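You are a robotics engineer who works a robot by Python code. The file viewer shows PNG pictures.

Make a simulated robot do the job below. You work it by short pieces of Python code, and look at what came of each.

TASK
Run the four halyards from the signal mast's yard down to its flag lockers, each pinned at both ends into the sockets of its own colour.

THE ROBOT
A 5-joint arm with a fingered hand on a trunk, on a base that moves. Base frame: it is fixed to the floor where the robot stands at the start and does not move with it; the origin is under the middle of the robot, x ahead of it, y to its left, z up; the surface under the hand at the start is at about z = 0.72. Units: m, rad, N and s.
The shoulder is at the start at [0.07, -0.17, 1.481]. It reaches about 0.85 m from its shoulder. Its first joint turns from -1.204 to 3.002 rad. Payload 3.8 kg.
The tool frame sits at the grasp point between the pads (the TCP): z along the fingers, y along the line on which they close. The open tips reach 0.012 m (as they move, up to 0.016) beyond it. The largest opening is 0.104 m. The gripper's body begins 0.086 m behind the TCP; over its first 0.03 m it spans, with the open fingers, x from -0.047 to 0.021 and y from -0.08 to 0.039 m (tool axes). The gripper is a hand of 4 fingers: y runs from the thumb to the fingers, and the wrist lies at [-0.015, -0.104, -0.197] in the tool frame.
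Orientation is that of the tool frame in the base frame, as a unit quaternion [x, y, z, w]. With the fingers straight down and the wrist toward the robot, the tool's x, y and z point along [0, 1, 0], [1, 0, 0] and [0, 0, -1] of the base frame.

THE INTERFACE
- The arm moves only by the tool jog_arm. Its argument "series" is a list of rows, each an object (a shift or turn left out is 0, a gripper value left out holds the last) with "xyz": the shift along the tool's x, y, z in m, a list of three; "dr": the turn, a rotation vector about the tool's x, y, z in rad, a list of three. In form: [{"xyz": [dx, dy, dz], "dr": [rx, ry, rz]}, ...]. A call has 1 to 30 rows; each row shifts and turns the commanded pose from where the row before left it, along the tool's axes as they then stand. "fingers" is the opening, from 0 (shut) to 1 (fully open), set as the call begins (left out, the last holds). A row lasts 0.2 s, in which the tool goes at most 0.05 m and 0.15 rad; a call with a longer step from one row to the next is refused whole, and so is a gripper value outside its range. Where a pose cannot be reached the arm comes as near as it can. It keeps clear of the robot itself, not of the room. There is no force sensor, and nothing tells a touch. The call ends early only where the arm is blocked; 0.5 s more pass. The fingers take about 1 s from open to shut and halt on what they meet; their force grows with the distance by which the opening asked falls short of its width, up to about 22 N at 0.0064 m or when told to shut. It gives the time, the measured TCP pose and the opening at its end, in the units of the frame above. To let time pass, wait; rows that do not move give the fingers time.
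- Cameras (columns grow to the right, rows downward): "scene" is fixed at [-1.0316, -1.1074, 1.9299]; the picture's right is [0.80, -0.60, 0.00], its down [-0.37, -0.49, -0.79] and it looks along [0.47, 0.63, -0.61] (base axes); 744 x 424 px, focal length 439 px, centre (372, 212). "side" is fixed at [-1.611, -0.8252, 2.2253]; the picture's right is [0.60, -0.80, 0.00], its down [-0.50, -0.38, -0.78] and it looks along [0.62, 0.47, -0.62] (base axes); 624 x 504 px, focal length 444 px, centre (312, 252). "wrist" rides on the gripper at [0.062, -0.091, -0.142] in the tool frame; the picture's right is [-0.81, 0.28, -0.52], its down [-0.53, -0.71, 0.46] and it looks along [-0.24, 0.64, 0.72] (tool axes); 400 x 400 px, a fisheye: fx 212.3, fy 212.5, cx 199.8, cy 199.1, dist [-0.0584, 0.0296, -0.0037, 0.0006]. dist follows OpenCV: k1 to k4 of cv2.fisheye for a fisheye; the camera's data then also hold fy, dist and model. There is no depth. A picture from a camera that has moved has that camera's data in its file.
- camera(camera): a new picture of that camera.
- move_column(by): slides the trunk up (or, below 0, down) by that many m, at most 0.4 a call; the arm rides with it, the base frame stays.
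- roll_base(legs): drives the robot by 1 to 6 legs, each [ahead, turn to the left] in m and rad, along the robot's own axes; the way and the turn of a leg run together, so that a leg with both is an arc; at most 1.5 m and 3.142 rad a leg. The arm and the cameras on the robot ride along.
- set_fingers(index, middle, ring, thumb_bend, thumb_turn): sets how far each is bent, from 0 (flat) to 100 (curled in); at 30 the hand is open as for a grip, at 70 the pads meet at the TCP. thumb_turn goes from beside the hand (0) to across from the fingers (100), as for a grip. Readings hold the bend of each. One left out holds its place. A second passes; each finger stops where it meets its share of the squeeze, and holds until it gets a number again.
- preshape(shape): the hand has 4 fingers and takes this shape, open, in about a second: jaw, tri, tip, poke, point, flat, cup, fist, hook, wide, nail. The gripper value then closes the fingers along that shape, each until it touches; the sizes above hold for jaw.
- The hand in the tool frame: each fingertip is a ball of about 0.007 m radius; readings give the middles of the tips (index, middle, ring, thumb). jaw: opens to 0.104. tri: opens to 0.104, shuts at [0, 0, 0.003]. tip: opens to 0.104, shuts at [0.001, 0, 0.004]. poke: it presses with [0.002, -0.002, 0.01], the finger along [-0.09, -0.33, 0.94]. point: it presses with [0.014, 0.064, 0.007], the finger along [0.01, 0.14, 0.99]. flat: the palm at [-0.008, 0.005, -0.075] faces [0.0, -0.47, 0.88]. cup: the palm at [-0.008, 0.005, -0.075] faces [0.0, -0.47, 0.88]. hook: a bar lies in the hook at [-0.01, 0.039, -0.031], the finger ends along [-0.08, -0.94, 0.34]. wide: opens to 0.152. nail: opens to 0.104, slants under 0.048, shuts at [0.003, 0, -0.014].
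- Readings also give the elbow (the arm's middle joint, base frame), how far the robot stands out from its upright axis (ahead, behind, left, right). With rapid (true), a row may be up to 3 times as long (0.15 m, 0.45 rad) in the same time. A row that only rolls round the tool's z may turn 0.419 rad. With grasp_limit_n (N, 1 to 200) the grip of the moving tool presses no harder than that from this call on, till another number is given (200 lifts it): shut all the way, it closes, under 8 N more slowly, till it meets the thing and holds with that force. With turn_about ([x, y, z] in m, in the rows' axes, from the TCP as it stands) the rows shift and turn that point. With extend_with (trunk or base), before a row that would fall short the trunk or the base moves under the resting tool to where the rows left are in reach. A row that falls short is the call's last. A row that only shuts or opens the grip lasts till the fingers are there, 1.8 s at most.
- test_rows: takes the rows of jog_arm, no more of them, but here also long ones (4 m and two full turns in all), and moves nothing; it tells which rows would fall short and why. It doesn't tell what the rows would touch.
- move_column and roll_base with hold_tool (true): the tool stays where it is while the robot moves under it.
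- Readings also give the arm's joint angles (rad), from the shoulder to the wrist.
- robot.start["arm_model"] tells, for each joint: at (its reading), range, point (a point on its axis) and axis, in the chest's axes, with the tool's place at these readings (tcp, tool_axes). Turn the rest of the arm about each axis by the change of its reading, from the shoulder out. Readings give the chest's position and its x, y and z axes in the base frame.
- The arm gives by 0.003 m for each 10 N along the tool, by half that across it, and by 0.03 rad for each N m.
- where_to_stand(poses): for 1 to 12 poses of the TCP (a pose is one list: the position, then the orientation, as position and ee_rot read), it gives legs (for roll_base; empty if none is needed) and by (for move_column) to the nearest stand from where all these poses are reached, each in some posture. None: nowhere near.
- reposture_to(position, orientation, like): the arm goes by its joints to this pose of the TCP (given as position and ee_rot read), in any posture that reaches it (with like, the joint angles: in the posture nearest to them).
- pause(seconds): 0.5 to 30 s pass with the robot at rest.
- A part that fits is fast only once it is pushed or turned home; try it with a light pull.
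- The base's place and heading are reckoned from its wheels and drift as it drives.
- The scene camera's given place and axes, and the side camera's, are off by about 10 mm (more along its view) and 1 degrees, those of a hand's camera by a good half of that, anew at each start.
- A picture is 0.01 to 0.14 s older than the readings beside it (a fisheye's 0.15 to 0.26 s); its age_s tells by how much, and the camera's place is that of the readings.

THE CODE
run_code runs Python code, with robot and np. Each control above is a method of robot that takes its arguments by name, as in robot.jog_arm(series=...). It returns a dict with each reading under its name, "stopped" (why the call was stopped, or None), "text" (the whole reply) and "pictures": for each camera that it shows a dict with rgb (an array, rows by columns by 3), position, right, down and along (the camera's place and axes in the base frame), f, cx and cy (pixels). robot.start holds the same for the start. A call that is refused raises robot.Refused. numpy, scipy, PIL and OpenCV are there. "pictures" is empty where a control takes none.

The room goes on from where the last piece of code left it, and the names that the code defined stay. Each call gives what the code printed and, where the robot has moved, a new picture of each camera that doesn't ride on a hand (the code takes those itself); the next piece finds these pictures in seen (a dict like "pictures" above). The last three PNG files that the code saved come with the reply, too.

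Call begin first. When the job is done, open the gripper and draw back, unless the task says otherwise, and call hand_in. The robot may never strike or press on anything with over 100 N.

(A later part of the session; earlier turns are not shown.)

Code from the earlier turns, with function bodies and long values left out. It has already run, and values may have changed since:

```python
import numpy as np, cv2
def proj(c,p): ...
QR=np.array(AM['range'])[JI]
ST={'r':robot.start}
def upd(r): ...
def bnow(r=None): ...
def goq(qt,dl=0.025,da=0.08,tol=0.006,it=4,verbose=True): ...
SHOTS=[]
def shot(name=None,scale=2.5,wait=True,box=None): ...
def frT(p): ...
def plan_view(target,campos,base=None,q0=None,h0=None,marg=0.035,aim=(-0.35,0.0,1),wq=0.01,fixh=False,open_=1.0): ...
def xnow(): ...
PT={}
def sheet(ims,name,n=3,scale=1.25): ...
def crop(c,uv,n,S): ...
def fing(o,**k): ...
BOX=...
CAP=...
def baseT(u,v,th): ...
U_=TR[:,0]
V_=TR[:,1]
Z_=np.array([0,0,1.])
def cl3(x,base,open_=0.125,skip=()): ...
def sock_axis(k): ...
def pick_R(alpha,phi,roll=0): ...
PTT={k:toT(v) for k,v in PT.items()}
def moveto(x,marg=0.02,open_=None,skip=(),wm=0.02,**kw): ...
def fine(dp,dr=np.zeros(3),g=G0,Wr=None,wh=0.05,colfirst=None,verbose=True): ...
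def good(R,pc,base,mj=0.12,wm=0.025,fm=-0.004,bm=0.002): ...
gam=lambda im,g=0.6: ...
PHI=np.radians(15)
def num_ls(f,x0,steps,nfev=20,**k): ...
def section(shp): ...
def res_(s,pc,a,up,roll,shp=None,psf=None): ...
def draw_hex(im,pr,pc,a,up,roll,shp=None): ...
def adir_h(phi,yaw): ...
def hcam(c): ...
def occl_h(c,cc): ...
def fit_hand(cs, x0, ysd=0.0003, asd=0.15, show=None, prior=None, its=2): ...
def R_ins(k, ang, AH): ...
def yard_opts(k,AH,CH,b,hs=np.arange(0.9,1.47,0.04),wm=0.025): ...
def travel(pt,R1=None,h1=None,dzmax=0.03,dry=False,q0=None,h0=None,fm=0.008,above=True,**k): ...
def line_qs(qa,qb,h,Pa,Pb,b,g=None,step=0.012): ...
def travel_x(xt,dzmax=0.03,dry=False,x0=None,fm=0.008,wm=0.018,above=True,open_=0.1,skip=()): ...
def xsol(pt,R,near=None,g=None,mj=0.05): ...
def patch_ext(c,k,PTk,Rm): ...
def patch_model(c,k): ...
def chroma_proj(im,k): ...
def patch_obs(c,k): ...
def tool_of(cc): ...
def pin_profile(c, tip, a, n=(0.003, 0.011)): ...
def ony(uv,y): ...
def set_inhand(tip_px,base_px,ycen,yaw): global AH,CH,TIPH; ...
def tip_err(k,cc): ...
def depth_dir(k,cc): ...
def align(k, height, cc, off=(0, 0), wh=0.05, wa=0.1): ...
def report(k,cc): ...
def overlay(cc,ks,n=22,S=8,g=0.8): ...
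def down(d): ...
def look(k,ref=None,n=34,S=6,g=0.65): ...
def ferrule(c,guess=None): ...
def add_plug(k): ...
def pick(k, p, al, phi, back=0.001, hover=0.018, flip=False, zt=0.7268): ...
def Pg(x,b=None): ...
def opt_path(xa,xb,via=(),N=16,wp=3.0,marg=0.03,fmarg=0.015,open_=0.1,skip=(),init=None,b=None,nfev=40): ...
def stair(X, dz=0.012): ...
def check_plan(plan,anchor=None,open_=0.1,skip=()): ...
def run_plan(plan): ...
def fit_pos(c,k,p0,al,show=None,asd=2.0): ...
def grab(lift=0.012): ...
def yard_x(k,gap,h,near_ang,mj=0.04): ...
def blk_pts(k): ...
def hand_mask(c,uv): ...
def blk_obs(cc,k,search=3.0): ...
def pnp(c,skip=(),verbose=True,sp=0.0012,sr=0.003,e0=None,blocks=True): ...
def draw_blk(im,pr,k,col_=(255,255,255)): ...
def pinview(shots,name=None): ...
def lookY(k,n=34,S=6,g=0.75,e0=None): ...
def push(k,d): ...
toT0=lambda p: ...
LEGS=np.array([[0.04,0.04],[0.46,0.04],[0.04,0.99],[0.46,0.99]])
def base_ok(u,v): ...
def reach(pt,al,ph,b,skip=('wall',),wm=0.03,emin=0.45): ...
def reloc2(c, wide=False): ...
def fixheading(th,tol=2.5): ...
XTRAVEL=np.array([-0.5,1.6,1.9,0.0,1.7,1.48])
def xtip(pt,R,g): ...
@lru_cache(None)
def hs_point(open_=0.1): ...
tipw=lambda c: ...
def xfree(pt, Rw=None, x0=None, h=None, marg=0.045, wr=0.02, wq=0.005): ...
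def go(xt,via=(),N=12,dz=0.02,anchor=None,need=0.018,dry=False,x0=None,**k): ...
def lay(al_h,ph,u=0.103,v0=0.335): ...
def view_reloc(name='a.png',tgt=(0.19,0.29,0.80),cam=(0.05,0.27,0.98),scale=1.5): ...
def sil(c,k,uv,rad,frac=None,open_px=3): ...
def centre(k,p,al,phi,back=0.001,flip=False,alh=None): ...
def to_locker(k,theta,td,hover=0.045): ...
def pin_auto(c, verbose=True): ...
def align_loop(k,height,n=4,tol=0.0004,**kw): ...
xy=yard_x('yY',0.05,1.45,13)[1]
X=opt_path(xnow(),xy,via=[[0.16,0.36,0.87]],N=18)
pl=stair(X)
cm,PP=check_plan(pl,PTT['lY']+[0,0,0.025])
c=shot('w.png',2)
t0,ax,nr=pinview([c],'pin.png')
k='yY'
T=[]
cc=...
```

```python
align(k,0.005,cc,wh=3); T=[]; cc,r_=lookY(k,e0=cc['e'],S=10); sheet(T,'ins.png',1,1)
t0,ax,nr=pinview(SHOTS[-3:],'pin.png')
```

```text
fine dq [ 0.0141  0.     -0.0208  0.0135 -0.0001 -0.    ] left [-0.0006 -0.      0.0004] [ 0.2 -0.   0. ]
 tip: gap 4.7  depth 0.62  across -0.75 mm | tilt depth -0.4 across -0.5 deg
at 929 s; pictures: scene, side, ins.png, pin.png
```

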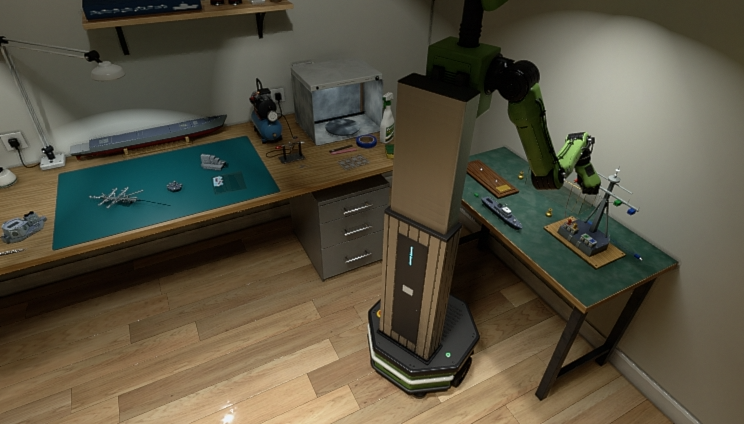

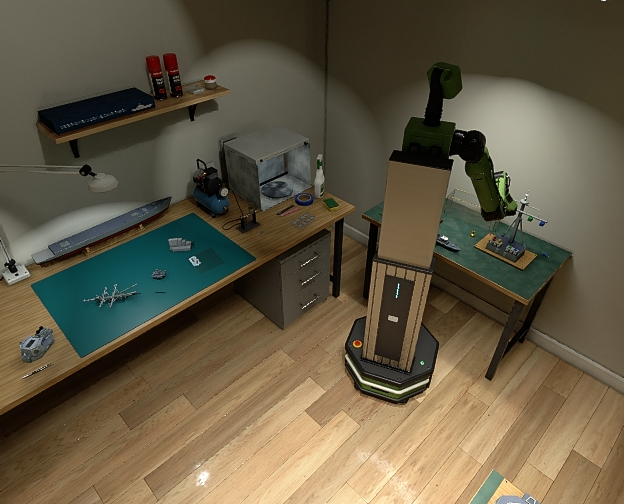

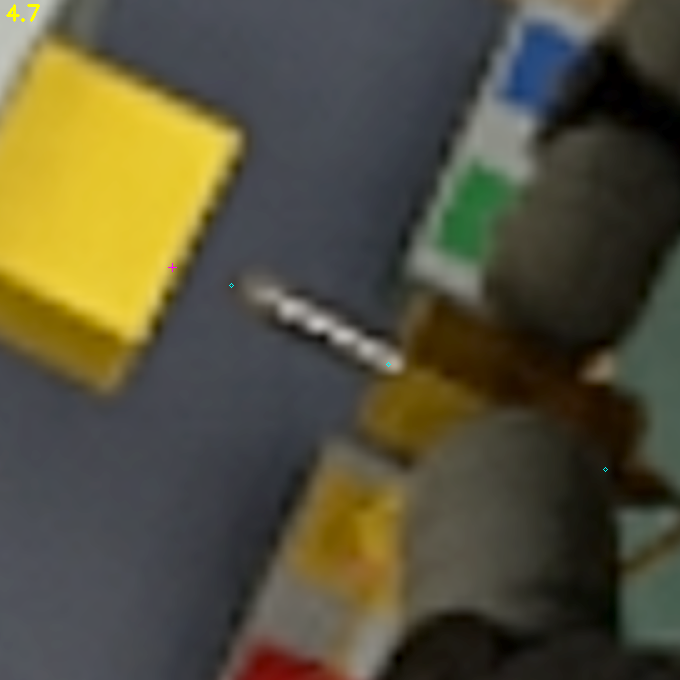

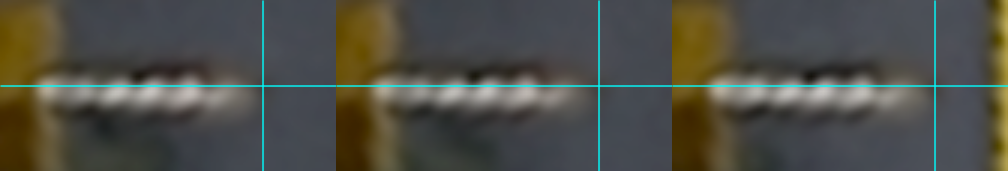

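```python
set_inhand(t0-0.6*ax+0.5*nr,t0-17.1*ax+0.4*nr,-0.0022,2.5)
T=[]; r_=report(k,cc)
for i in range(3):
    align(k,0.003,cc,wh=3); cc,r_=lookY(k,e0=cc['e'],S=7)
    if np.abs(r_[1:]).max()<0.0004: break
sheet(T,'ins.png',3,1)
```

```text
in hand: tip [25.43 -1.17 -3.72] phi 11.6 yaw 2.5 centre [ 2.44 -2.21 -8.46]
 tip: gap 5.2  depth 0.06  across -1.14 mm | tilt depth -0.8 across -0.8 deg
  fine dq [ 0.018  -0.0033 -0.0179 -0.0113 -0.0235  0.    ] left [-0.0005  0.0001 -0.    ] [-0.2  0.  -0. ]
 tip: gap 3.6  depth 0.49  across 0.41 mm | tilt depth 0.0 across 0.0 deg
  fine dq [ 0.0013  0.0008 -0.0003 -0.0005 -0.      0.    ] left [-0.  0. -0.] [-0.  0.  0.]
 tip: gap 3.2  depth -0.20  across 0.37 mm | tilt depth 0.0 across 0.0 deg
at 931 s; pictures: scene, side, ins.png
```

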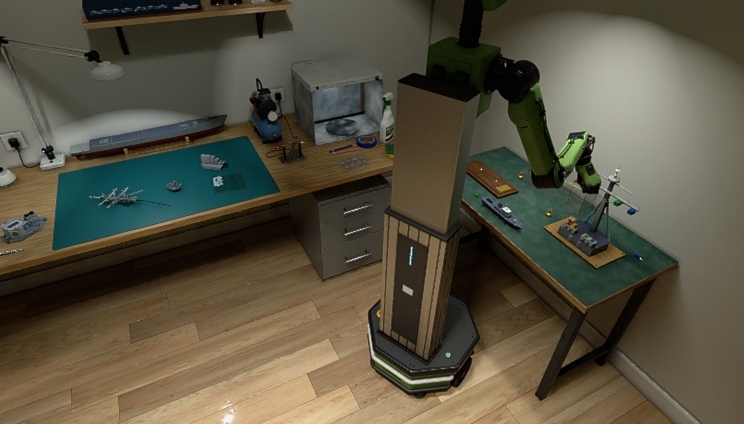

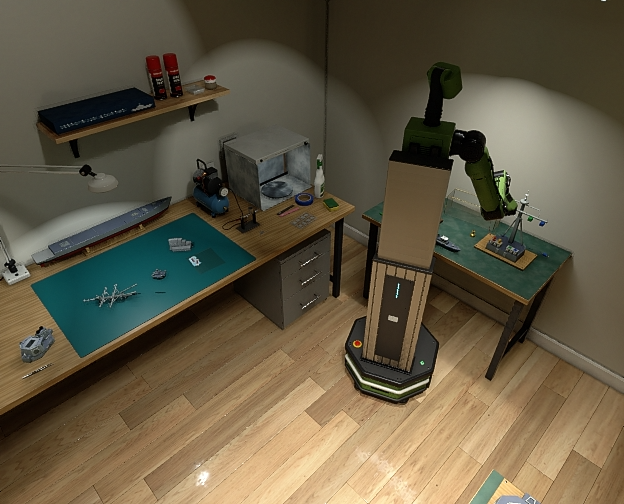

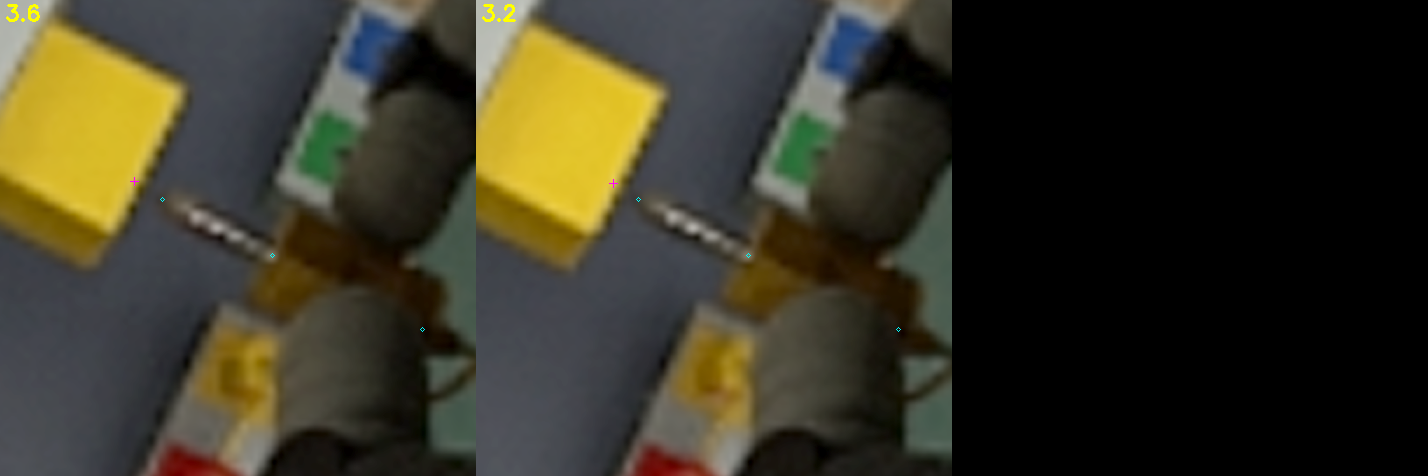

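```python
T=[]
for d in (0.003,0.002,0.002):
    push(k,d); cc,r_=lookY(k,e0=cc['e'],S=7); print(SHOTS[-1]['tips'][[0,3]].ravel()*1000)
sheet(T,'ins.png',3,1)
```

```text
tip: gap -0.2  depth -0.14  across -0.08 mm | tilt depth 0.1 across 0.1 deg
[  3.3   8.6 -13.    3.1 -12.9 -15.9]
 tip: gap -1.5  depth -0.76  across 0.12 mm | tilt depth 0.2 across 0.0 deg
[  4.2  10.7 -11.9   3.7 -12.2 -14.7]
 tip: gap -3.6  depth 0.14  across 0.33 mm | tilt depth 0.3 across -0.1 deg
[  4.2  10.7 -11.9   3.7 -12.2 -14.7]
at 934 s; pictures: scene, side, ins.png
```

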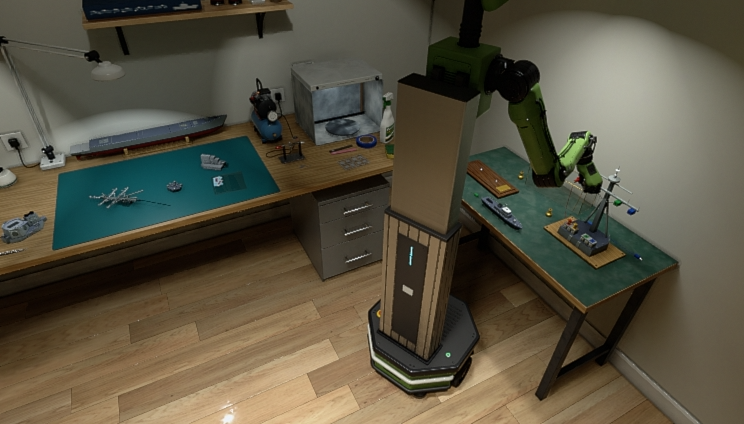

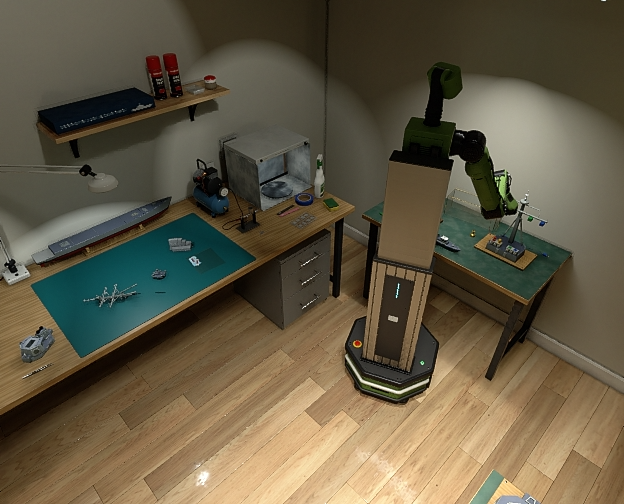

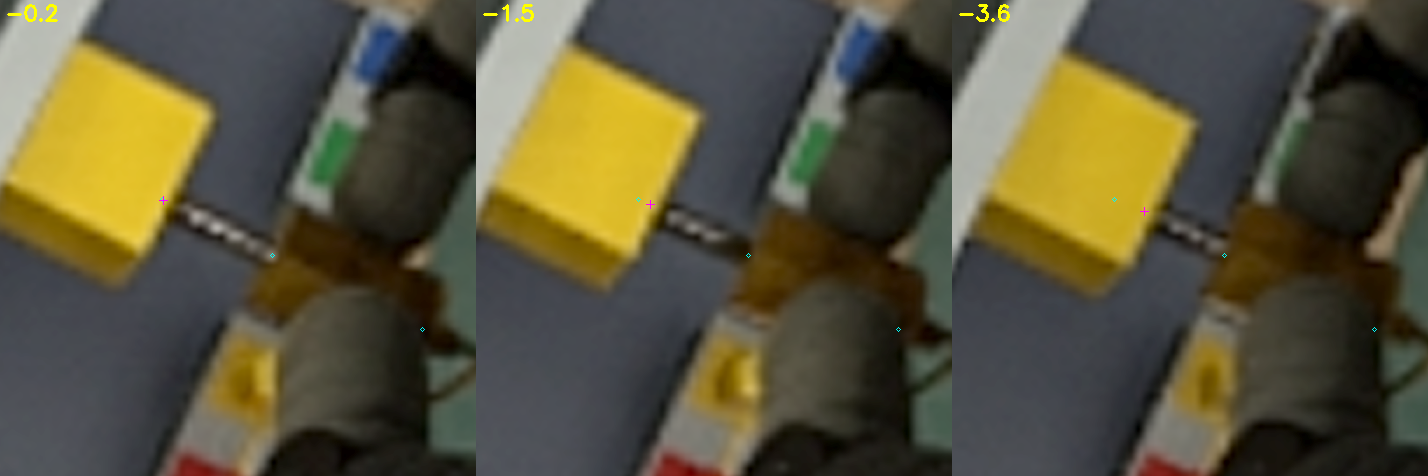

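```python
T=[]
for d in (0.003,0.003,0.003):
    push(k,d); cc,r_=lookY(k,e0=cc['e'],S=7); print(SHOTS[-1]['tips'][[0,3]].ravel()*1000)
sheet(T,'ins.png',3,1)
```

```text
tip: gap -6.5  depth -0.40  across 0.58 mm | tilt depth 0.1 across 0.0 deg
[  1.9   9.1 -13.1   1.9 -11.9 -14.7]
 tip: gap -7.3  depth -0.10  across 0.06 mm | tilt depth 0.3 across 0.1 deg
[  2.6   9.8 -11.3   1.9 -11.9 -14.7]
 tip: gap -9.0  depth -0.07  across 0.24 mm | tilt depth 0.2 across 0.1 deg
[  2.9   9.  -13.1   1.9 -11.9 -14.7]
at 938 s; pictures: scene, side, ins.png
```

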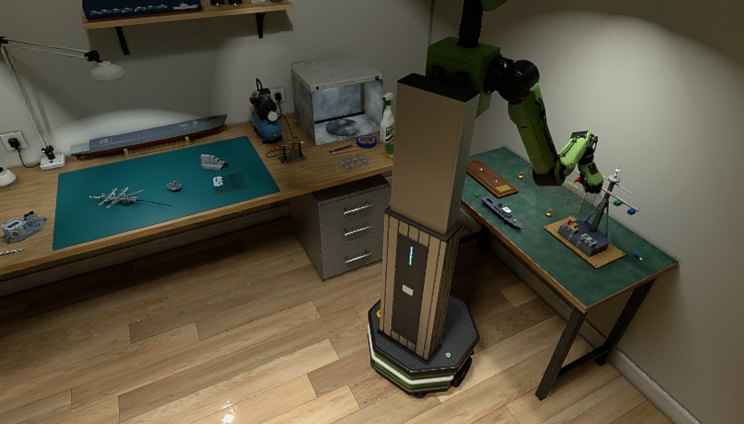

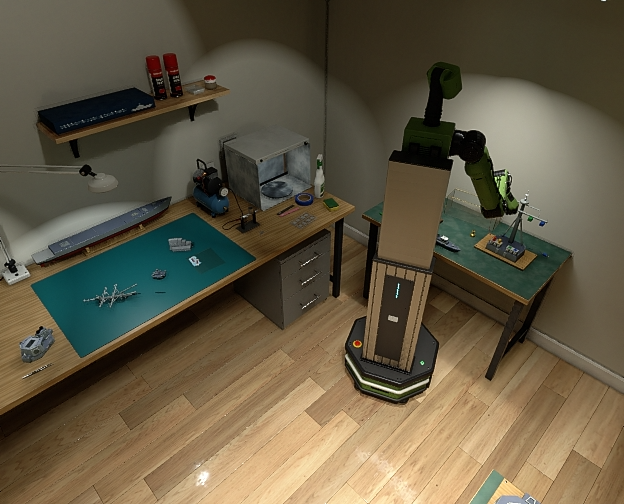

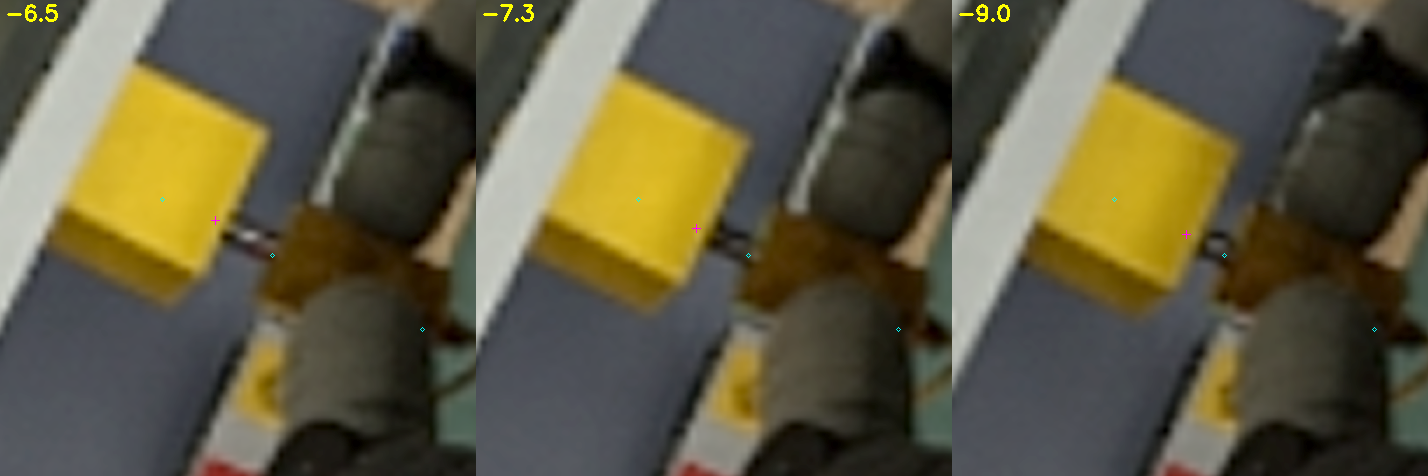

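```python
T=[]
for d in (0.003,0.003,0.003):
    push(k,d); cc,r_=lookY(k,e0=cc['e'],S=7); print(SHOTS[-1]['tips'][[0,3]].ravel()*1000)
sheet(T,'ins.png',3,1)
```

```text
tip: gap -12.1  depth 0.41  across 0.17 mm | tilt depth 0.3 across 0.2 deg
[  2.9   9.  -13.1   1.9 -11.9 -14.7]
 tip: gap -14.1  depth 0.75  across -0.06 mm | tilt depth 0.3 across 0.2 deg
[  2.9   9.  -13.1   1.9 -11.9 -14.7]
 tip: gap -15.3  depth 0.85  across -0.11 mm | tilt depth 0.4 across 0.2 deg
[  2.9   9.  -13.1   0.8 -12.1 -15.5]
at 941 s; pictures: scene, side, ins.png
```

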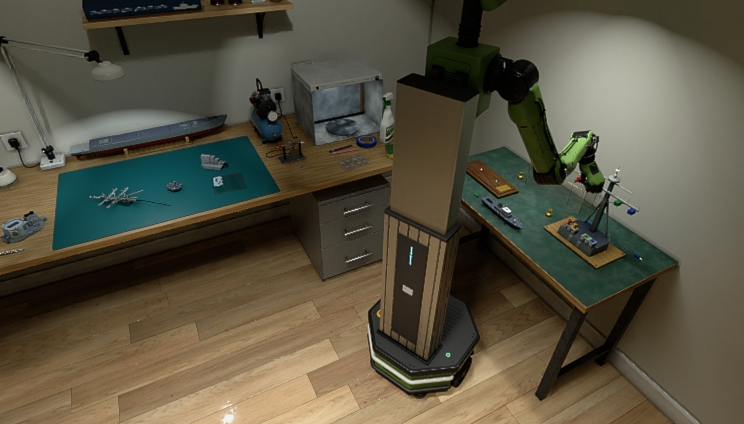

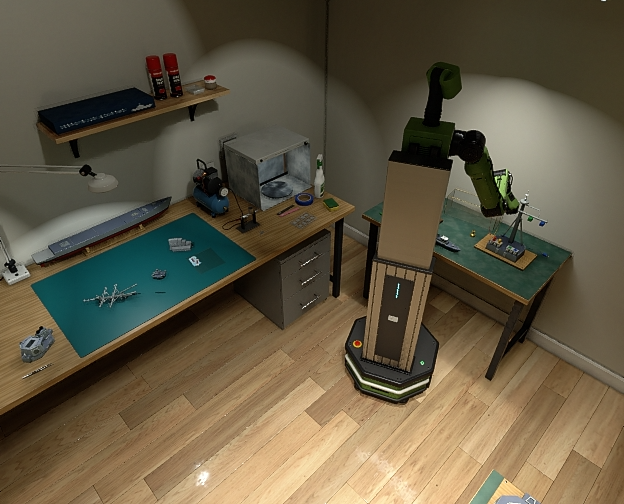

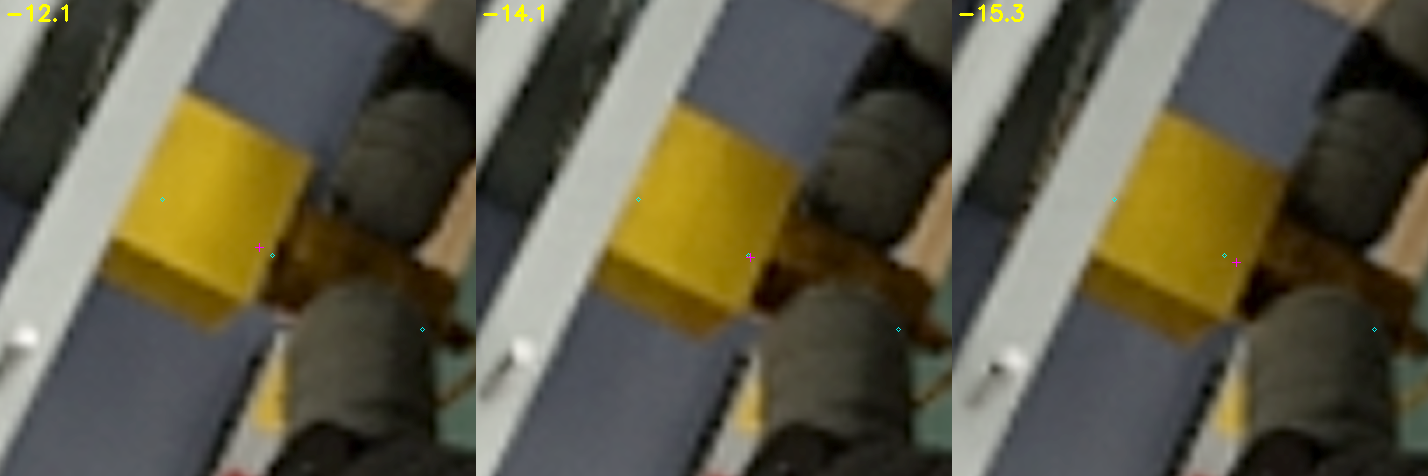

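```python
T=[]
for d in (0.002,0.002):
    push(k,d); cc,r_=lookY(k,e0=cc['e'],S=7); print(SHOTS[-1]['tips'][[0,3]].ravel()*1000)
sheet(T,'ins.png',3,1)
```

```text
tip: gap -17.5  depth 1.45  across -0.05 mm | tilt depth 0.4 across 0.2 deg
[  2.9   9.  -13.1   2.1 -12.1 -14.8]
 tip: gap -18.0  depth 1.41  across -0.12 mm | tilt depth 0.4 across 0.3 deg
[  2.9   9.  -13.1   2.1 -12.1 -14.8]
at 943 s; pictures: scene, side, ins.png
```

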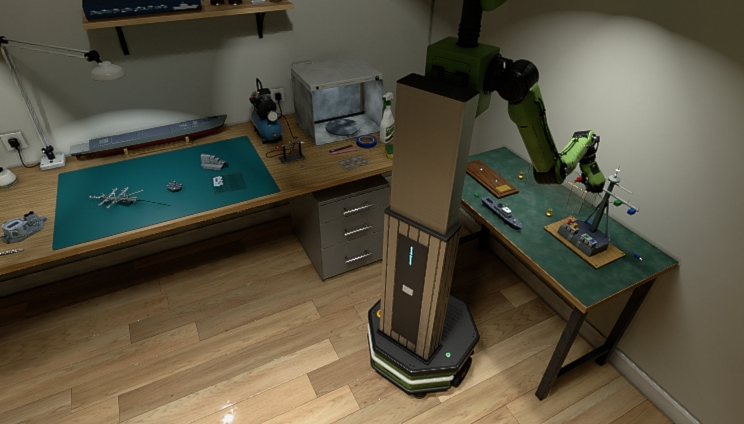

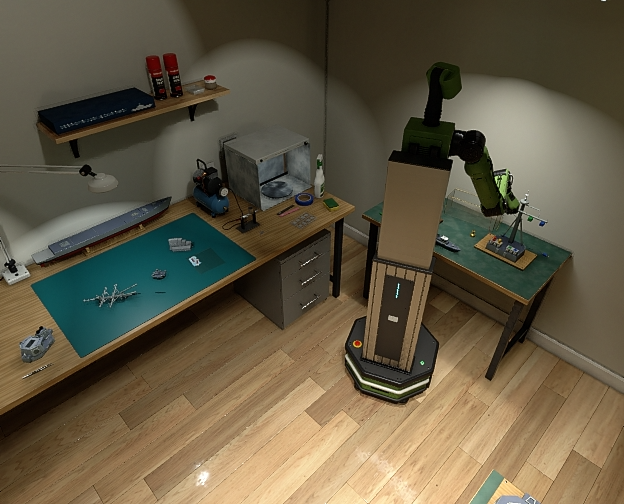

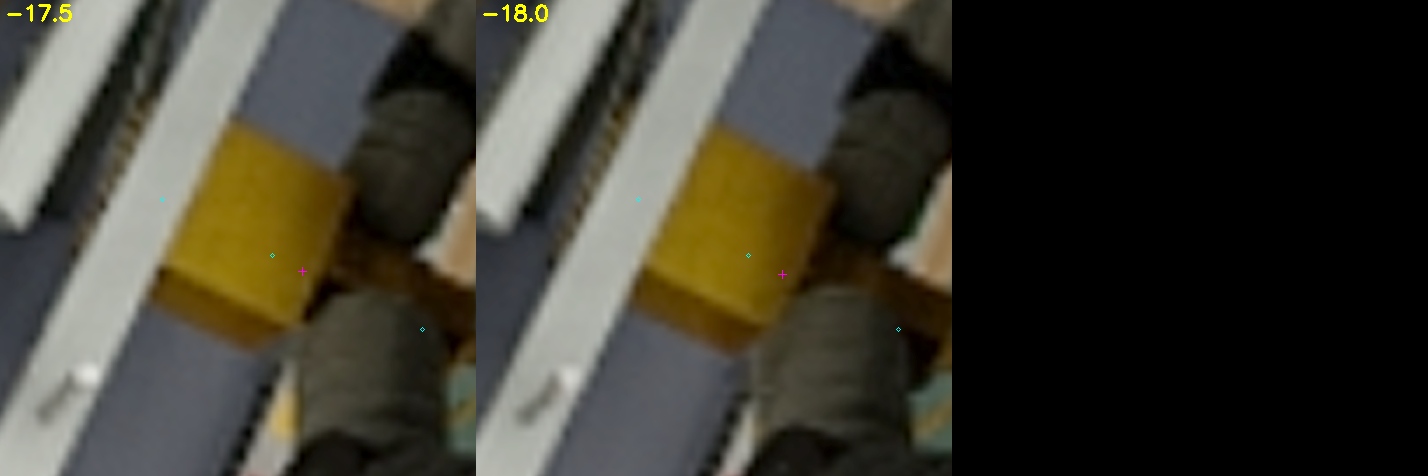

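```python
push(k,-0.003); fing(0.24,grasp_limit_n=5); T=[]; cc,r_=lookY(k,e0=cc['e'],S=7)
p_,R_=tool_of(cc); fine(-R_[:,2]*0.025-U_*0.003,Wr=0.02*np.eye(3),wh=1); 
fine(-U_*0.03+Z_*0.0,Wr=0.02*np.eye(3),wh=1); add_plug(k)
c=shot('w.png',2); cc=pnp(c,e0=cc['e'])
def seat(cc,k,n=26,S=12,g=0.7):
    a=-sock_axis(k); im,pr=crop(cc,proj(cc,PT[k]+a*0.008),n,S); im=gam(im,g)
    e1=V_; e2=np.cross(a,V_)
    for z in (0,0.02):
        P=np.array([pr(PT[k]+a*z+0.0062*(np.cos(t)*e1+np.sin(t)*e2)) for t in np.linspace(0,2*np.pi,19)])
        for q in P: cv2.circle(im,tuple(q.astype(int)),1,(0,255,255))
    cv2.putText(im,k,(5,20),0,0.7,(255,255,0),2); return im
sheet([seat(cc,'yY'),seat(cc,'yR')],'ins.png',2,1)
```

```text
tip: gap -22.6  depth -1.16  across -0.02 mm | tilt depth 0.1 across 0.1 deg
  fine dq [-0.0234  0.0278  0.1002 -0.0854  0.0072  0.    ] left [ 0.01    0.0202 -0.0105] [-1.7 -0.1 -0.2]
  fine dq [-0.0884  0.004   0.116  -0.0402  0.0404  0.    ] left [ 0.0048  0.0058 -0.0041] [-0.5  0.  -0.1]
 pnp [('lGp', [-0.2, 0.0]), ('lBp', [0.1, 0.0])] {'yG': 20, 'yB': 16} edge rms 0.08 e [-0.1 -0.9  0.7 -0.8 -0.8 -0.6  0.1]
at 948 s; pictures: scene, side, w.png, ins.png
```

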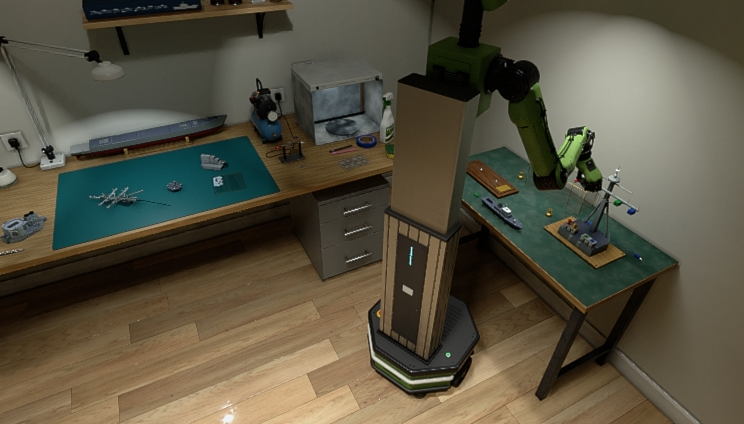

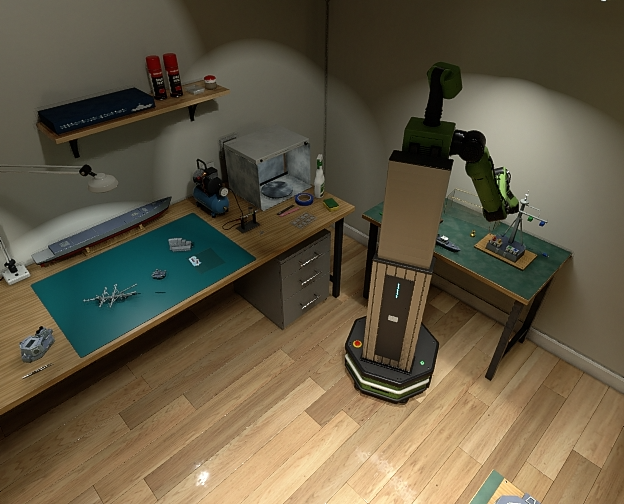

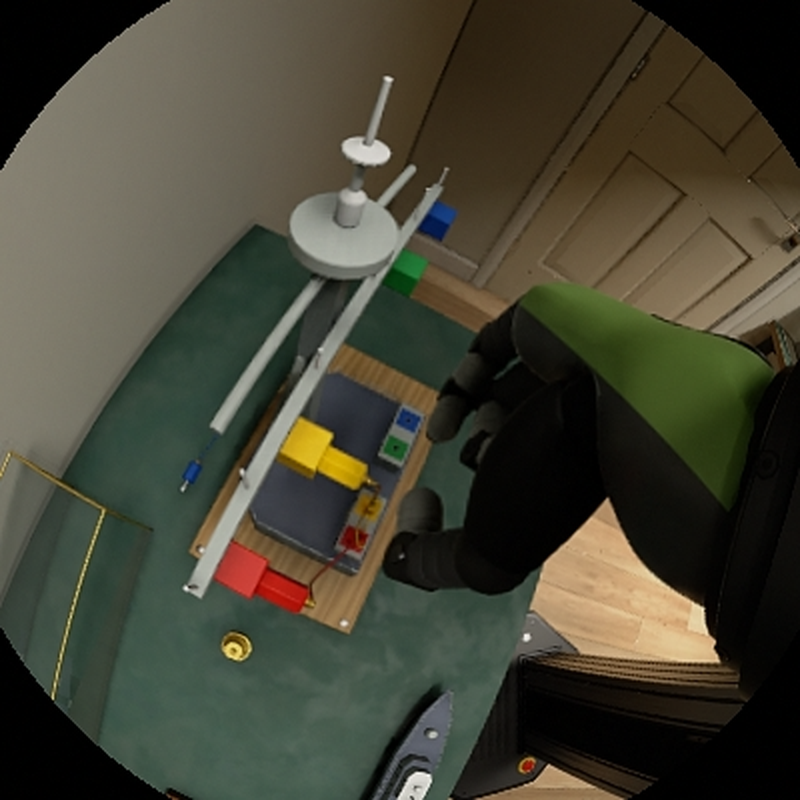

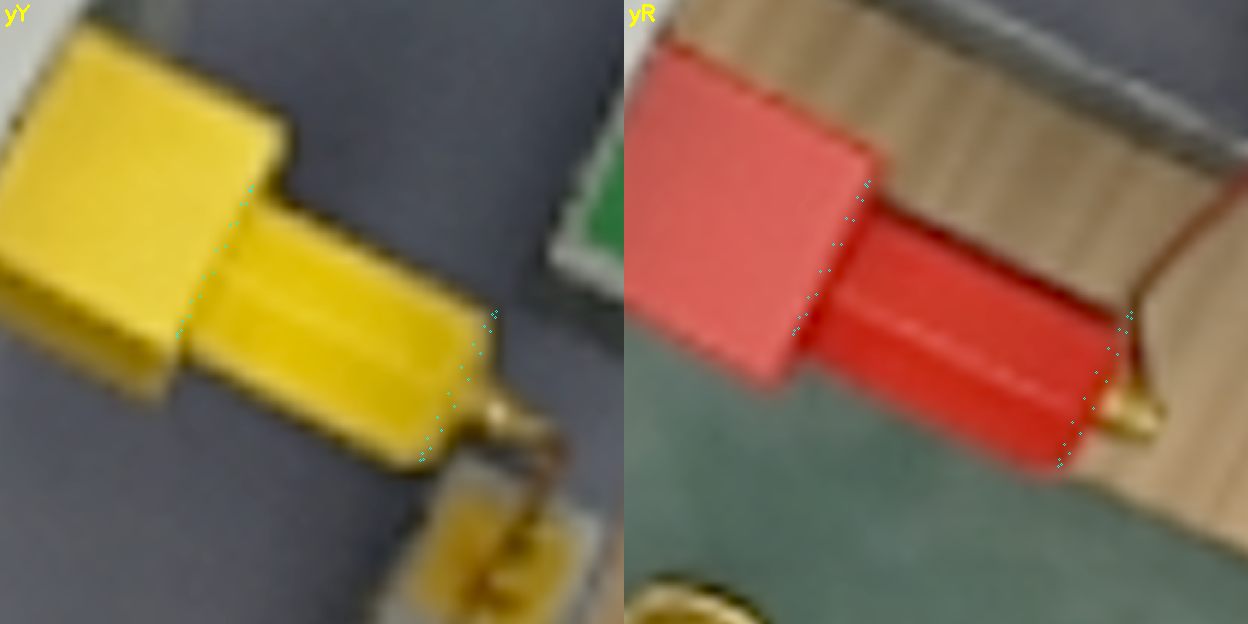

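```python
print(CAP['cordR'])
CAP['cordY']=(PTT['lY']+[0,0,0.025],PTT['yY']+[-0.026,0,0],0.004)
fine(-U_*0.06+Z_*0.02,Wr=0.02*np.eye(3),wh=1)
x=plan_view(frT([0.08,0.84,0.72]),frT([0.03,0.72,0.95]),aim=(-0.35,-0.3,1),q0=[0.0,0.9,1.7,-0.3,2.0],marg=0.06,wq=0.02,open_=0.24)
print(XTRAVEL)
```

```text
([0.225, 0.335, 0.8], [0.243, 0.377, 0.95], 0.006)
  fine dq [-0.1599  0.0212  0.2596 -0.1244  0.0767  0.    ] left [ 0.0085  0.0183 -0.0111] [-1.2 -0.1 -0.1]
view q [ 0.3763 -0.2084  1.9413 -1.8251 -0.1202  1.1544] cam [0.079  0.658  0.9756] tcp [0.1639 0.663  0.8209] dist 0.314 aimerr 19 (0.0604, 'shipS', 12)
[-0.5   1.6   1.9   0.    1.7   1.48]
at 950 s; pictures: scene, side
```

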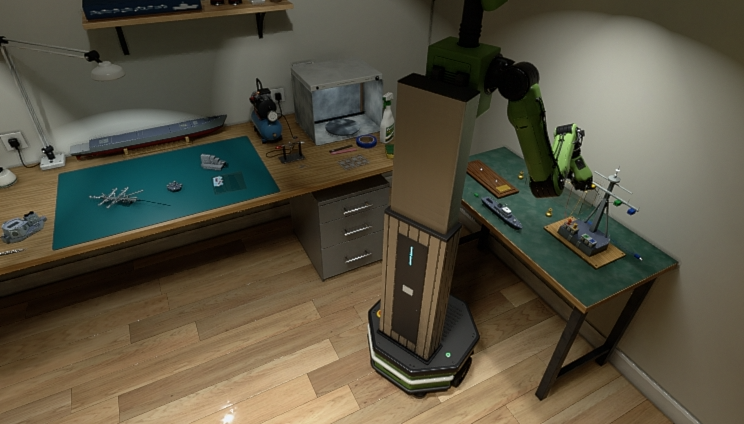

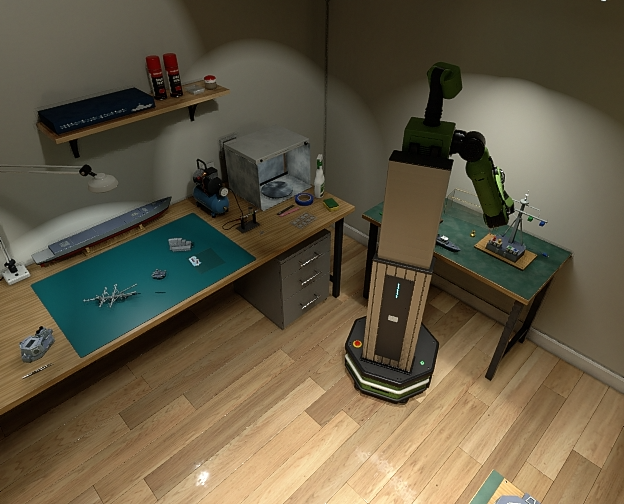

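```python
print(LEGS, QR)
import time; t=time.time()
for name,pt,als in (('B',[0.07,0.96],[90,-90]),('A',[0.07,0.725],[-90,90])):
  for al_ in als:
    res=[]
    for (u,v) in [(-0.33,0.495),(-0.35,0.6),(-0.35,0.7),(-0.36,0.8),(-0.38,0.9),(-0.4,1.0),(-0.4,1.1)]:
        for th in (-25,0,25,50,75):
            o=good(pick_R(al_,PHI),frT([*pt,0.729]),baseT(u,v,th),mj=0.06,bm=-0.005,wm=0.015)
            if o: res.append((u,v,th))
    print(name,al_,res)
print(time.time()-t)
```

```text
[[0.04 0.04]
 [0.46 0.04]
 [0.04 0.99]
 [0.46 0.99]] [[-1.1519  2.9671]
 [-0.4014  2.5656]
 [ 0.0349  2.5133]
 [-2.0071  2.0071]
 [-3.002   3.002 ]]
B 90 [(-0.38, 0.9, 50), (-0.4, 1.1, 25)]
B -90 []
A -90 []
A 90 []
0.1642780303955078
at 950 s; pictures: none, as the robot has not moved
```

```python
print(BOX)
def stands(pt,al_,ph=PHI,us=np.arange(-0.5,-0.19,0.04),vs=np.arange(0.45,1.16,0.05),ths=np.arange(-30,100,10),mj=0.06):
    res=[]
    for u in us:
      for v in vs:
        if not base_ok(u,v): continue
        for th in ths:
            o=good(pick_R(al_,ph),frT([*pt,0.729]),baseT(u,v,th),mj=mj,bm=-0.005,wm=0.015)
            for x in o: res.append((round(u,2),round(v,2),int(th),round(float(np.minimum(x[:5]-QR[:,0],QR[:,1]-x[:5]).min()),2),x.round(2)))
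    return res
res=stands([0.07,0.96],90)
for r_ in res: print(r_)
```

```text
-0.78,  2.54,  1.08]))
(np.float64(-0.46), np.float64(1.05), 40, 0.28, array([-0.87,  1.39,  2.08, -0.75,  2.09,  1.15]))
(np.float64(-0.46), np.float64(1.05), 50, 0.58, array([-0.16,  0.45,  0.62,  0.1 ,  1.16,  1.45]))
(np.float64(-0.46), np.float64(1.1), 20, 0.26, array([-0.89,  2.14,  2.18, -0.63,  2.57,  1.05]))
(np.float64(-0.46), np.float64(1.1), 30, 0.25, array([-0.9 ,  1.67,  2.1 , -0.65,  2.24,  1.11]))
(np.float64(-0.46), np.float64(1.1), 40, 0.35, array([-0.8 ,  1.11,  1.84, -0.53,  1.81,  1.21]))
(np.float64(-0.46), np.float64(1.1), 50, 0.79, array([-0.36,  0.56,  0.87,  0.04,  1.31,  1.41]))
(np.float64(-0.46), np.float64(1.15), 10, 0.24, array([-0.79,  2.33,  2.13, -0.42,  2.63,  1.  ]))
(np.float64(-0.46), np.float64(1.15), 20, 0.27, array([-0.88,  1.9 ,  2.08, -0.52,  2.34,  1.08]))
(np.float64(-0.46), np.float64(1.15), 30, 0.28, array([-0.88,  1.45,  1.93, -0.49,  2.02,  1.16]))
(np.float64(-0.46), np.float64(1.15), 40, 0.39, array([-0.76,  0.99,  1.61, -0.31,  1.68,  1.26]))
(np.float64(-0.46), np.float64(1.15), 50, 0.7, array([-0.46,  0.63,  0.87,  0.11,  1.4 ,  1.4 ]))
(np.float64(-0.42), np.float64(0.45), 90, 0.41, array([ 0.25,  0.65,  1.6 , -1.59,  1.58,  1.1 ]))
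(np.float64(-0.42), np.float64(0.5), 90, 0.56, array([ 0.04,  0.66,  1.62, -1.45,  1.71,  1.17]))
(np.float64(-0.42), np.float64(0.55), 80, 0.25, array([ 0.16,  0.6 ,  1.93, -1.76,  1.49,  1.07]))
(np.float64(-0.42), np.float64(0.55), 90, 0.66, array([-0.14,  0.69,  1.67, -1.35,  1.82,  1.21]))
(np.float64(-0.42), np.float64(0.6), 80, 0.45, array([-0.08,  0.64,  1.93, -1.56,  1.64,  1.14]))
(np.float64(-0.42), np.float64(0.6), 90, 0.73, array([-0.31,  0.73,  1.73, -1.28,  1.94,  1.23]))
(np.float64(-0.42), np.float64(0.65), 80, 0.56, array([-0.27,  0.7 ,  1.96, -1.43,  1.77,  1.17]))
(np.float64(-0.42), np.float64(0.65), 90, 0.66, array([-0.5 ,  0.8 ,  1.81, -1.23,  2.09,  1.23]))
(np.float64(-0.42), np.float64(0.7), 70, 0.38, array([-0.2 ,  0.63,  2.13, -1.55,  1.56,  1.13]))
(np.float64(-0.42), np.float64(0.7), 80, 0.51, array([-0.47,  0.79,  2.  , -1.33,  1.93,  1.19]))
(np.float64(-0.42), np.float64(0.7), 90, 0.43, array([-0.72,  0.93,  1.92, -1.2 ,  2.3 ,  1.22]))
(np.float64(-0.42), np.float64(0.75), 60, 0.26, array([-0.11,  0.53,  2.26, -1.66,  1.33,  1.09]))
(np.float64(-0.42), np.float64(0.75), 70, 0.38, array([-0.41,  0.74,  2.13, -1.39,  1.73,  1.16]))
(np.float64(-0.42), np.float64(0.75), 80, 0.43, array([-0.7 ,  0.95,  2.08, -1.26,  2.17,  1.19]))
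(np.float64(-0.42), np.float64(0.8), 50, 0.17, array([-0.02,  0.41,  2.34, -1.74,  1.09,  1.06]))
(np.float64(-0.42), np.float64(0.8), 60, 0.31, array([-0.35,  0.64,  2.2 , -1.4 ,  1.5 ,  1.14]))
(np.float64(-0.42), np.float64(0.8), 70, 0.34, array([-0.64,  0.92,  2.17, -1.28,  1.98,  1.17]))
(np.float64(-0.42), np.float64(0.85), 40, 0.15, array([ 0.03,  0.28,  2.36, -1.75,  0.87,  1.05]))
(np.float64(-0.42), np.float64(0.85), 50, 0.31, array([-0.3 ,  0.52,  2.2 , -1.35,  1.26,  1.15]))
(np.float64(-0.42), np.float64(0.9), 30, 0.23, array([-0.01,  0.16,  2.28, -1.59,  0.67,  1.08]))
(np.float64(-0.42), np.float64(0.9), 50, 0.38, array([-0.48,  0.65,  2.13, -1.13,  1.42,  1.18]))
(np.float64(-0.42), np.float64(0.95), 30, 0.59, array([-0.19,  0.19,  1.52, -0.67,  0.71,  1.33]))
(np.float64(-0.42), np.float64(0.95), 40, 0.07, array([-1.08,  2.2 ,  2.41, -1.12,  2.92,  1.07]))
(np.float64(-0.42), np.float64(0.95), 40, 0.66, array([-0.38,  0.43,  1.86, -0.86,  1.08,  1.26]))
(np.float64(-0.42), np.float64(0.95), 50, 0.18, array([-0.88,  1.36,  2.33, -1.1 ,  2.2 ,  1.12]))
(np.float64(-0.42), np.float64(0.95), 50, 0.31, array([-0.71,  0.97,  2.2 , -1.04,  1.78,  1.17]))
(np.float64(-0.42), np.float64(1.0), 30, 0.1, array([-0.99,  2.26,  2.41, -1.  ,  2.84,  1.05]))
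(np.float64(-0.42), np.float64(1.0), 40, 0.15, array([-0.93,  1.63,  2.36, -1.02,  2.34,  1.1 ]))
(np.float64(-0.42), np.float64(1.0), 40, 0.75, array([-0.4 ,  0.45,  1.58, -0.56,  1.09,  1.33]))
(np.float64(-0.42), np.float64(1.05), 20, 0.13, array([-0.89,  2.36,  2.38, -0.83,  2.79,  1.02]))
(np.float64(-0.42), np.float64(1.05), 30, 0.17, array([-0.92,  1.83,  2.34, -0.9 ,  2.4 ,  1.08]))
(np.float64(-0.42), np.float64(1.05), 40, 0.39, array([-0.77,  1.01,  2.06, -0.76,  1.7 ,  1.19]))
(np.float64(-0.42), np.float64(1.1), 10, 0.08, array([-0.76,  2.49,  2.34, -0.6 ,  2.79,  0.98]))
(np.float64(-0.42), np.float64(1.1), 20, 0.21, array([-0.89,  2.02,  2.3 , -0.74,  2.45,  1.06]))
(np.float64(-0.42), np.float64(1.1), 30, 0.28, array([-0.88,  1.46,  2.18, -0.73,  2.03,  1.13]))
(np.float64(-0.42), np.float64(1.1), 40, 0.49, array([-0.66,  0.75,  1.66, -0.43,  1.43,  1.29]))
(np.float64(-0.42), np.float64(1.15), 10, 0.27, array([-0.81,  2.21,  2.25, -0.55,  2.51,  1.02]))
(np.float64(-0.42), np.float64(1.15), 20, 0.27, array([-0.88,  1.74,  2.17, -0.61,  2.17,  1.1 ]))
(np.float64(-0.42), np.float64(1.15), 30, 0.3, array([-0.85,  1.23,  1.96, -0.52,  1.8 ,  1.18]))
(np.float64(-0.42), np.float64(1.15), 40, 0.5, array([-0.66,  0.74,  1.45, -0.22,  1.42,  1.32]))
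(np.float64(-0.42), np.float64(1.15), 50, 0.41, array([-0.26,  0.5 ,  0.44,  0.37,  1.23,  1.45]))
(np.float64(-0.38), np.float64(0.55), 90, 0.43, array([-0.14,  0.69,  1.89, -1.57,  1.82,  1.16]))
(np.float64(-0.38), np.float64(0.6), 90, 0.52, array([-0.33,  0.74,  1.95, -1.49,  1.95,  1.18]))
(np.float64(-0.38), np.float64(0.65), 90, 0.49, array([-0.52,  0.82,  2.02, -1.42,  2.11,  1.19]))
(np.float64(-0.38), np.float64(0.7), 80, 0.3, array([-0.47,  0.8 ,  2.22, -1.54,  1.94,  1.15]))
(np.float64(-0.38), np.float64(0.7), 90, 0.39, array([-0.75,  0.96,  2.12, -1.38,  2.34,  1.19]))
(np.float64(-0.38), np.float64(0.75), 70, 0.15, array([-0.4 ,  0.73,  2.36, -1.63,  1.72,  1.11]))
(np.float64(-0.38), np.float64(0.75), 80, 0.23, array([-0.72,  0.98,  2.28, -1.45,  2.2 ,  1.15]))
(np.float64(-0.38), np.float64(0.8), 60, 0.07, array([-0.33,  0.63,  2.45, -1.67,  1.48,  1.08]))
(np.float64(-0.38), np.float64(0.8), 70, 0.12, array([-0.66,  0.94,  2.39, -1.48,  2.01,  1.12]))
(np.float64(-0.38), np.float64(0.85), 60, 0.08, array([-0.6 ,  0.85,  2.44, -1.45,  1.77,  1.11]))
(np.float64(-0.38), np.float64(0.9), 40, 0.12, array([-0.3 ,  0.39,  2.4 , -1.48,  1.02,  1.11]))
(np.float64(-0.38), np.float64(0.9), 50, 0.11, array([-0.55,  0.73,  2.4 , -1.35,  1.51,  1.12]))
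(np.float64(-0.38), np.float64(0.95), 30, 0.42, array([-0.34,  0.23,  2.09, -1.08,  0.76,  1.2 ]))
(np.float64(-0.38), np.float64(0.95), 40, 0.28, array([-0.5 ,  0.53,  2.24, -1.13,  1.19,  1.17]))
(np.float64(-0.38), np.float64(1.0), 40, 0.27, array([-0.68,  0.79,  2.24, -1.  ,  1.48,  1.17]))
(np.float64(-0.38), np.float64(1.1), 20, 0.1, array([-0.88,  1.86,  2.41, -0.85,  2.29,  1.06]))
(np.float64(-0.38), np.float64(1.1), 30, 0.32, array([-0.84,  1.16,  2.2 , -0.76,  1.72,  1.16]))
(np.float64(-0.38), np.float64(1.1), 40, 0.8, array([-0.33,  0.4 ,  0.91,  0.03,  1.04,  1.44]))
(np.float64(-0.38), np.float64(1.15), 10, 0.16, array([-0.83,  2.07,  2.35, -0.67,  2.37,  1.04]))
(np.float64(-0.38), np.float64(1.15), 20, 0.27, array([-0.88,  1.53,  2.23, -0.67,  1.97,  1.11]))
(np.float64(-0.38), np.float64(1.15), 30, 0.35, array([-0.81,  0.97,  1.92, -0.49,  1.54,  1.23]))
(np.float64(-0.38), np.float64(1.15), 40, 0.66, array([-0.5 ,  0.52,  1.09,  0.  ,  1.18,  1.41]))
(np.float64(-0.34), np.float64(0.65), 90, 0.28, array([-0.5 ,  0.81,  2.23, -1.65,  2.09,  1.15]))
(np.float64(-0.34), np.float64(0.7), 90, 0.19, array([-0.73,  0.95,  2.32, -1.58,  2.32,  1.15]))
(np.float64(-0.34), np.float64(0.75), 90, 0.07, array([-1.08,  1.28,  2.44, -1.55,  2.77,  1.13]))
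(np.float64(-0.34), np.float64(1.1), 30, 0.41, array([-0.75,  0.71,  2.  , -0.62,  1.27,  1.24]))
(np.float64(-0.34), np.float64(1.15), 10, 0.07, array([-0.85,  1.88,  2.44, -0.77,  2.18,  1.05]))
(np.float64(-0.34), np.float64(1.15), 20, 0.26, array([-0.88,  1.27,  2.26, -0.7 ,  1.71,  1.14]))
(np.float64(-0.34), np.float64(1.15), 30, 0.41, array([-0.74,  0.7 ,  1.76, -0.38,  1.26,  1.29]))
at 950 s; pictures: none, as the robot has not moved
```

```python
print({k:(np.round(v[0],3).tolist(),np.round(v[1],3).tolist()) for k,v in BOX.items()})
x=plan_view(frT([0.23,0.28,0.86]),frT([0.04,0.24,0.93]),aim=(-0.35,-0.2,1),q0=[-0.7,0.9,1.7,-0.3,2.0],marg=0.06,wq=0.02,open_=0.24)
if moveto(x,marg=0.04): c=shot('w.png',2.5); cc=pnp(c)
```

```text
{'table': ([-0.003, 0.0, 0.63], [0.53, 1.04, 0.72]), 'wall': ([0.53, -2.0, 0.0], [1, 3, 3]), 'board': ([0.18, 0.116, 0.7], [0.35, 0.398, 0.733]), 'house': ([0.2, 0.168, 0.7], [0.335, 0.346, 0.771]), 'rail': ([0.225, 0.168, 0.7], [0.335, 0.346, 0.782]), 'lockL': ([0.208, 0.272, 0.7], [0.234, 0.333, 0.792]), 'lockR': ([0.208, 0.181, 0.7], [0.234, 0.242, 0.792]), 'case': ([0.36, 0.395, 0.7], [0.525, 0.74, 0.85]), 'ship': ([0.046, 0.405, 0.7], [0.096, 0.7, 0.757]), 'stand': ([0.14, 0.64, 0.7], [0.3, 1.0, 0.76]), 'br1': ([0.355, 0.735, 0.7], [0.405, 0.785, 0.76]), 'br2': ([0.262, 0.445, 0.7], [0.292, 0.476, 0.755]), 'rods': ([0.286, 0.118, 0.968], [0.294, 0.396, 1.003]), 'byR': ([0.268, 0.368, 0.952], [0.291, 0.386, 0.969]), 'byY': ([0.268, 0.308, 0.952], [0.291, 0.326, 0.969]), 'byG': ([0.268, 0.187, 0.952], [0.291, 0.205, 0.969]), 'byB': ([0.268, 0.127, 0.952], [0.291, 0.145, 0.969]), 'shipS': ([0.052, 0.49, 0.7], [0.09, 0.6, 0.808])}
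view q [-0.5548  0.602   1.2984  0.1027  2.0173  1.3944] cam [0.0368 0.2375 0.9482] tcp [0.118  0.2585 0.7929] dist 0.217 aimerr 8 (0.0599, 'lockR', 6)
 pnp [('yGh', [0.0, -0.0]), ('lGh', [0.0, 0.0]), ('lBh', [-0.1, -0.0])] {} edge rms 0.00 e [ 0.2  0.1  0.1  2.8 -1.3 -0.3  0. ]
at 957 s; pictures: scene, side, w.png
```

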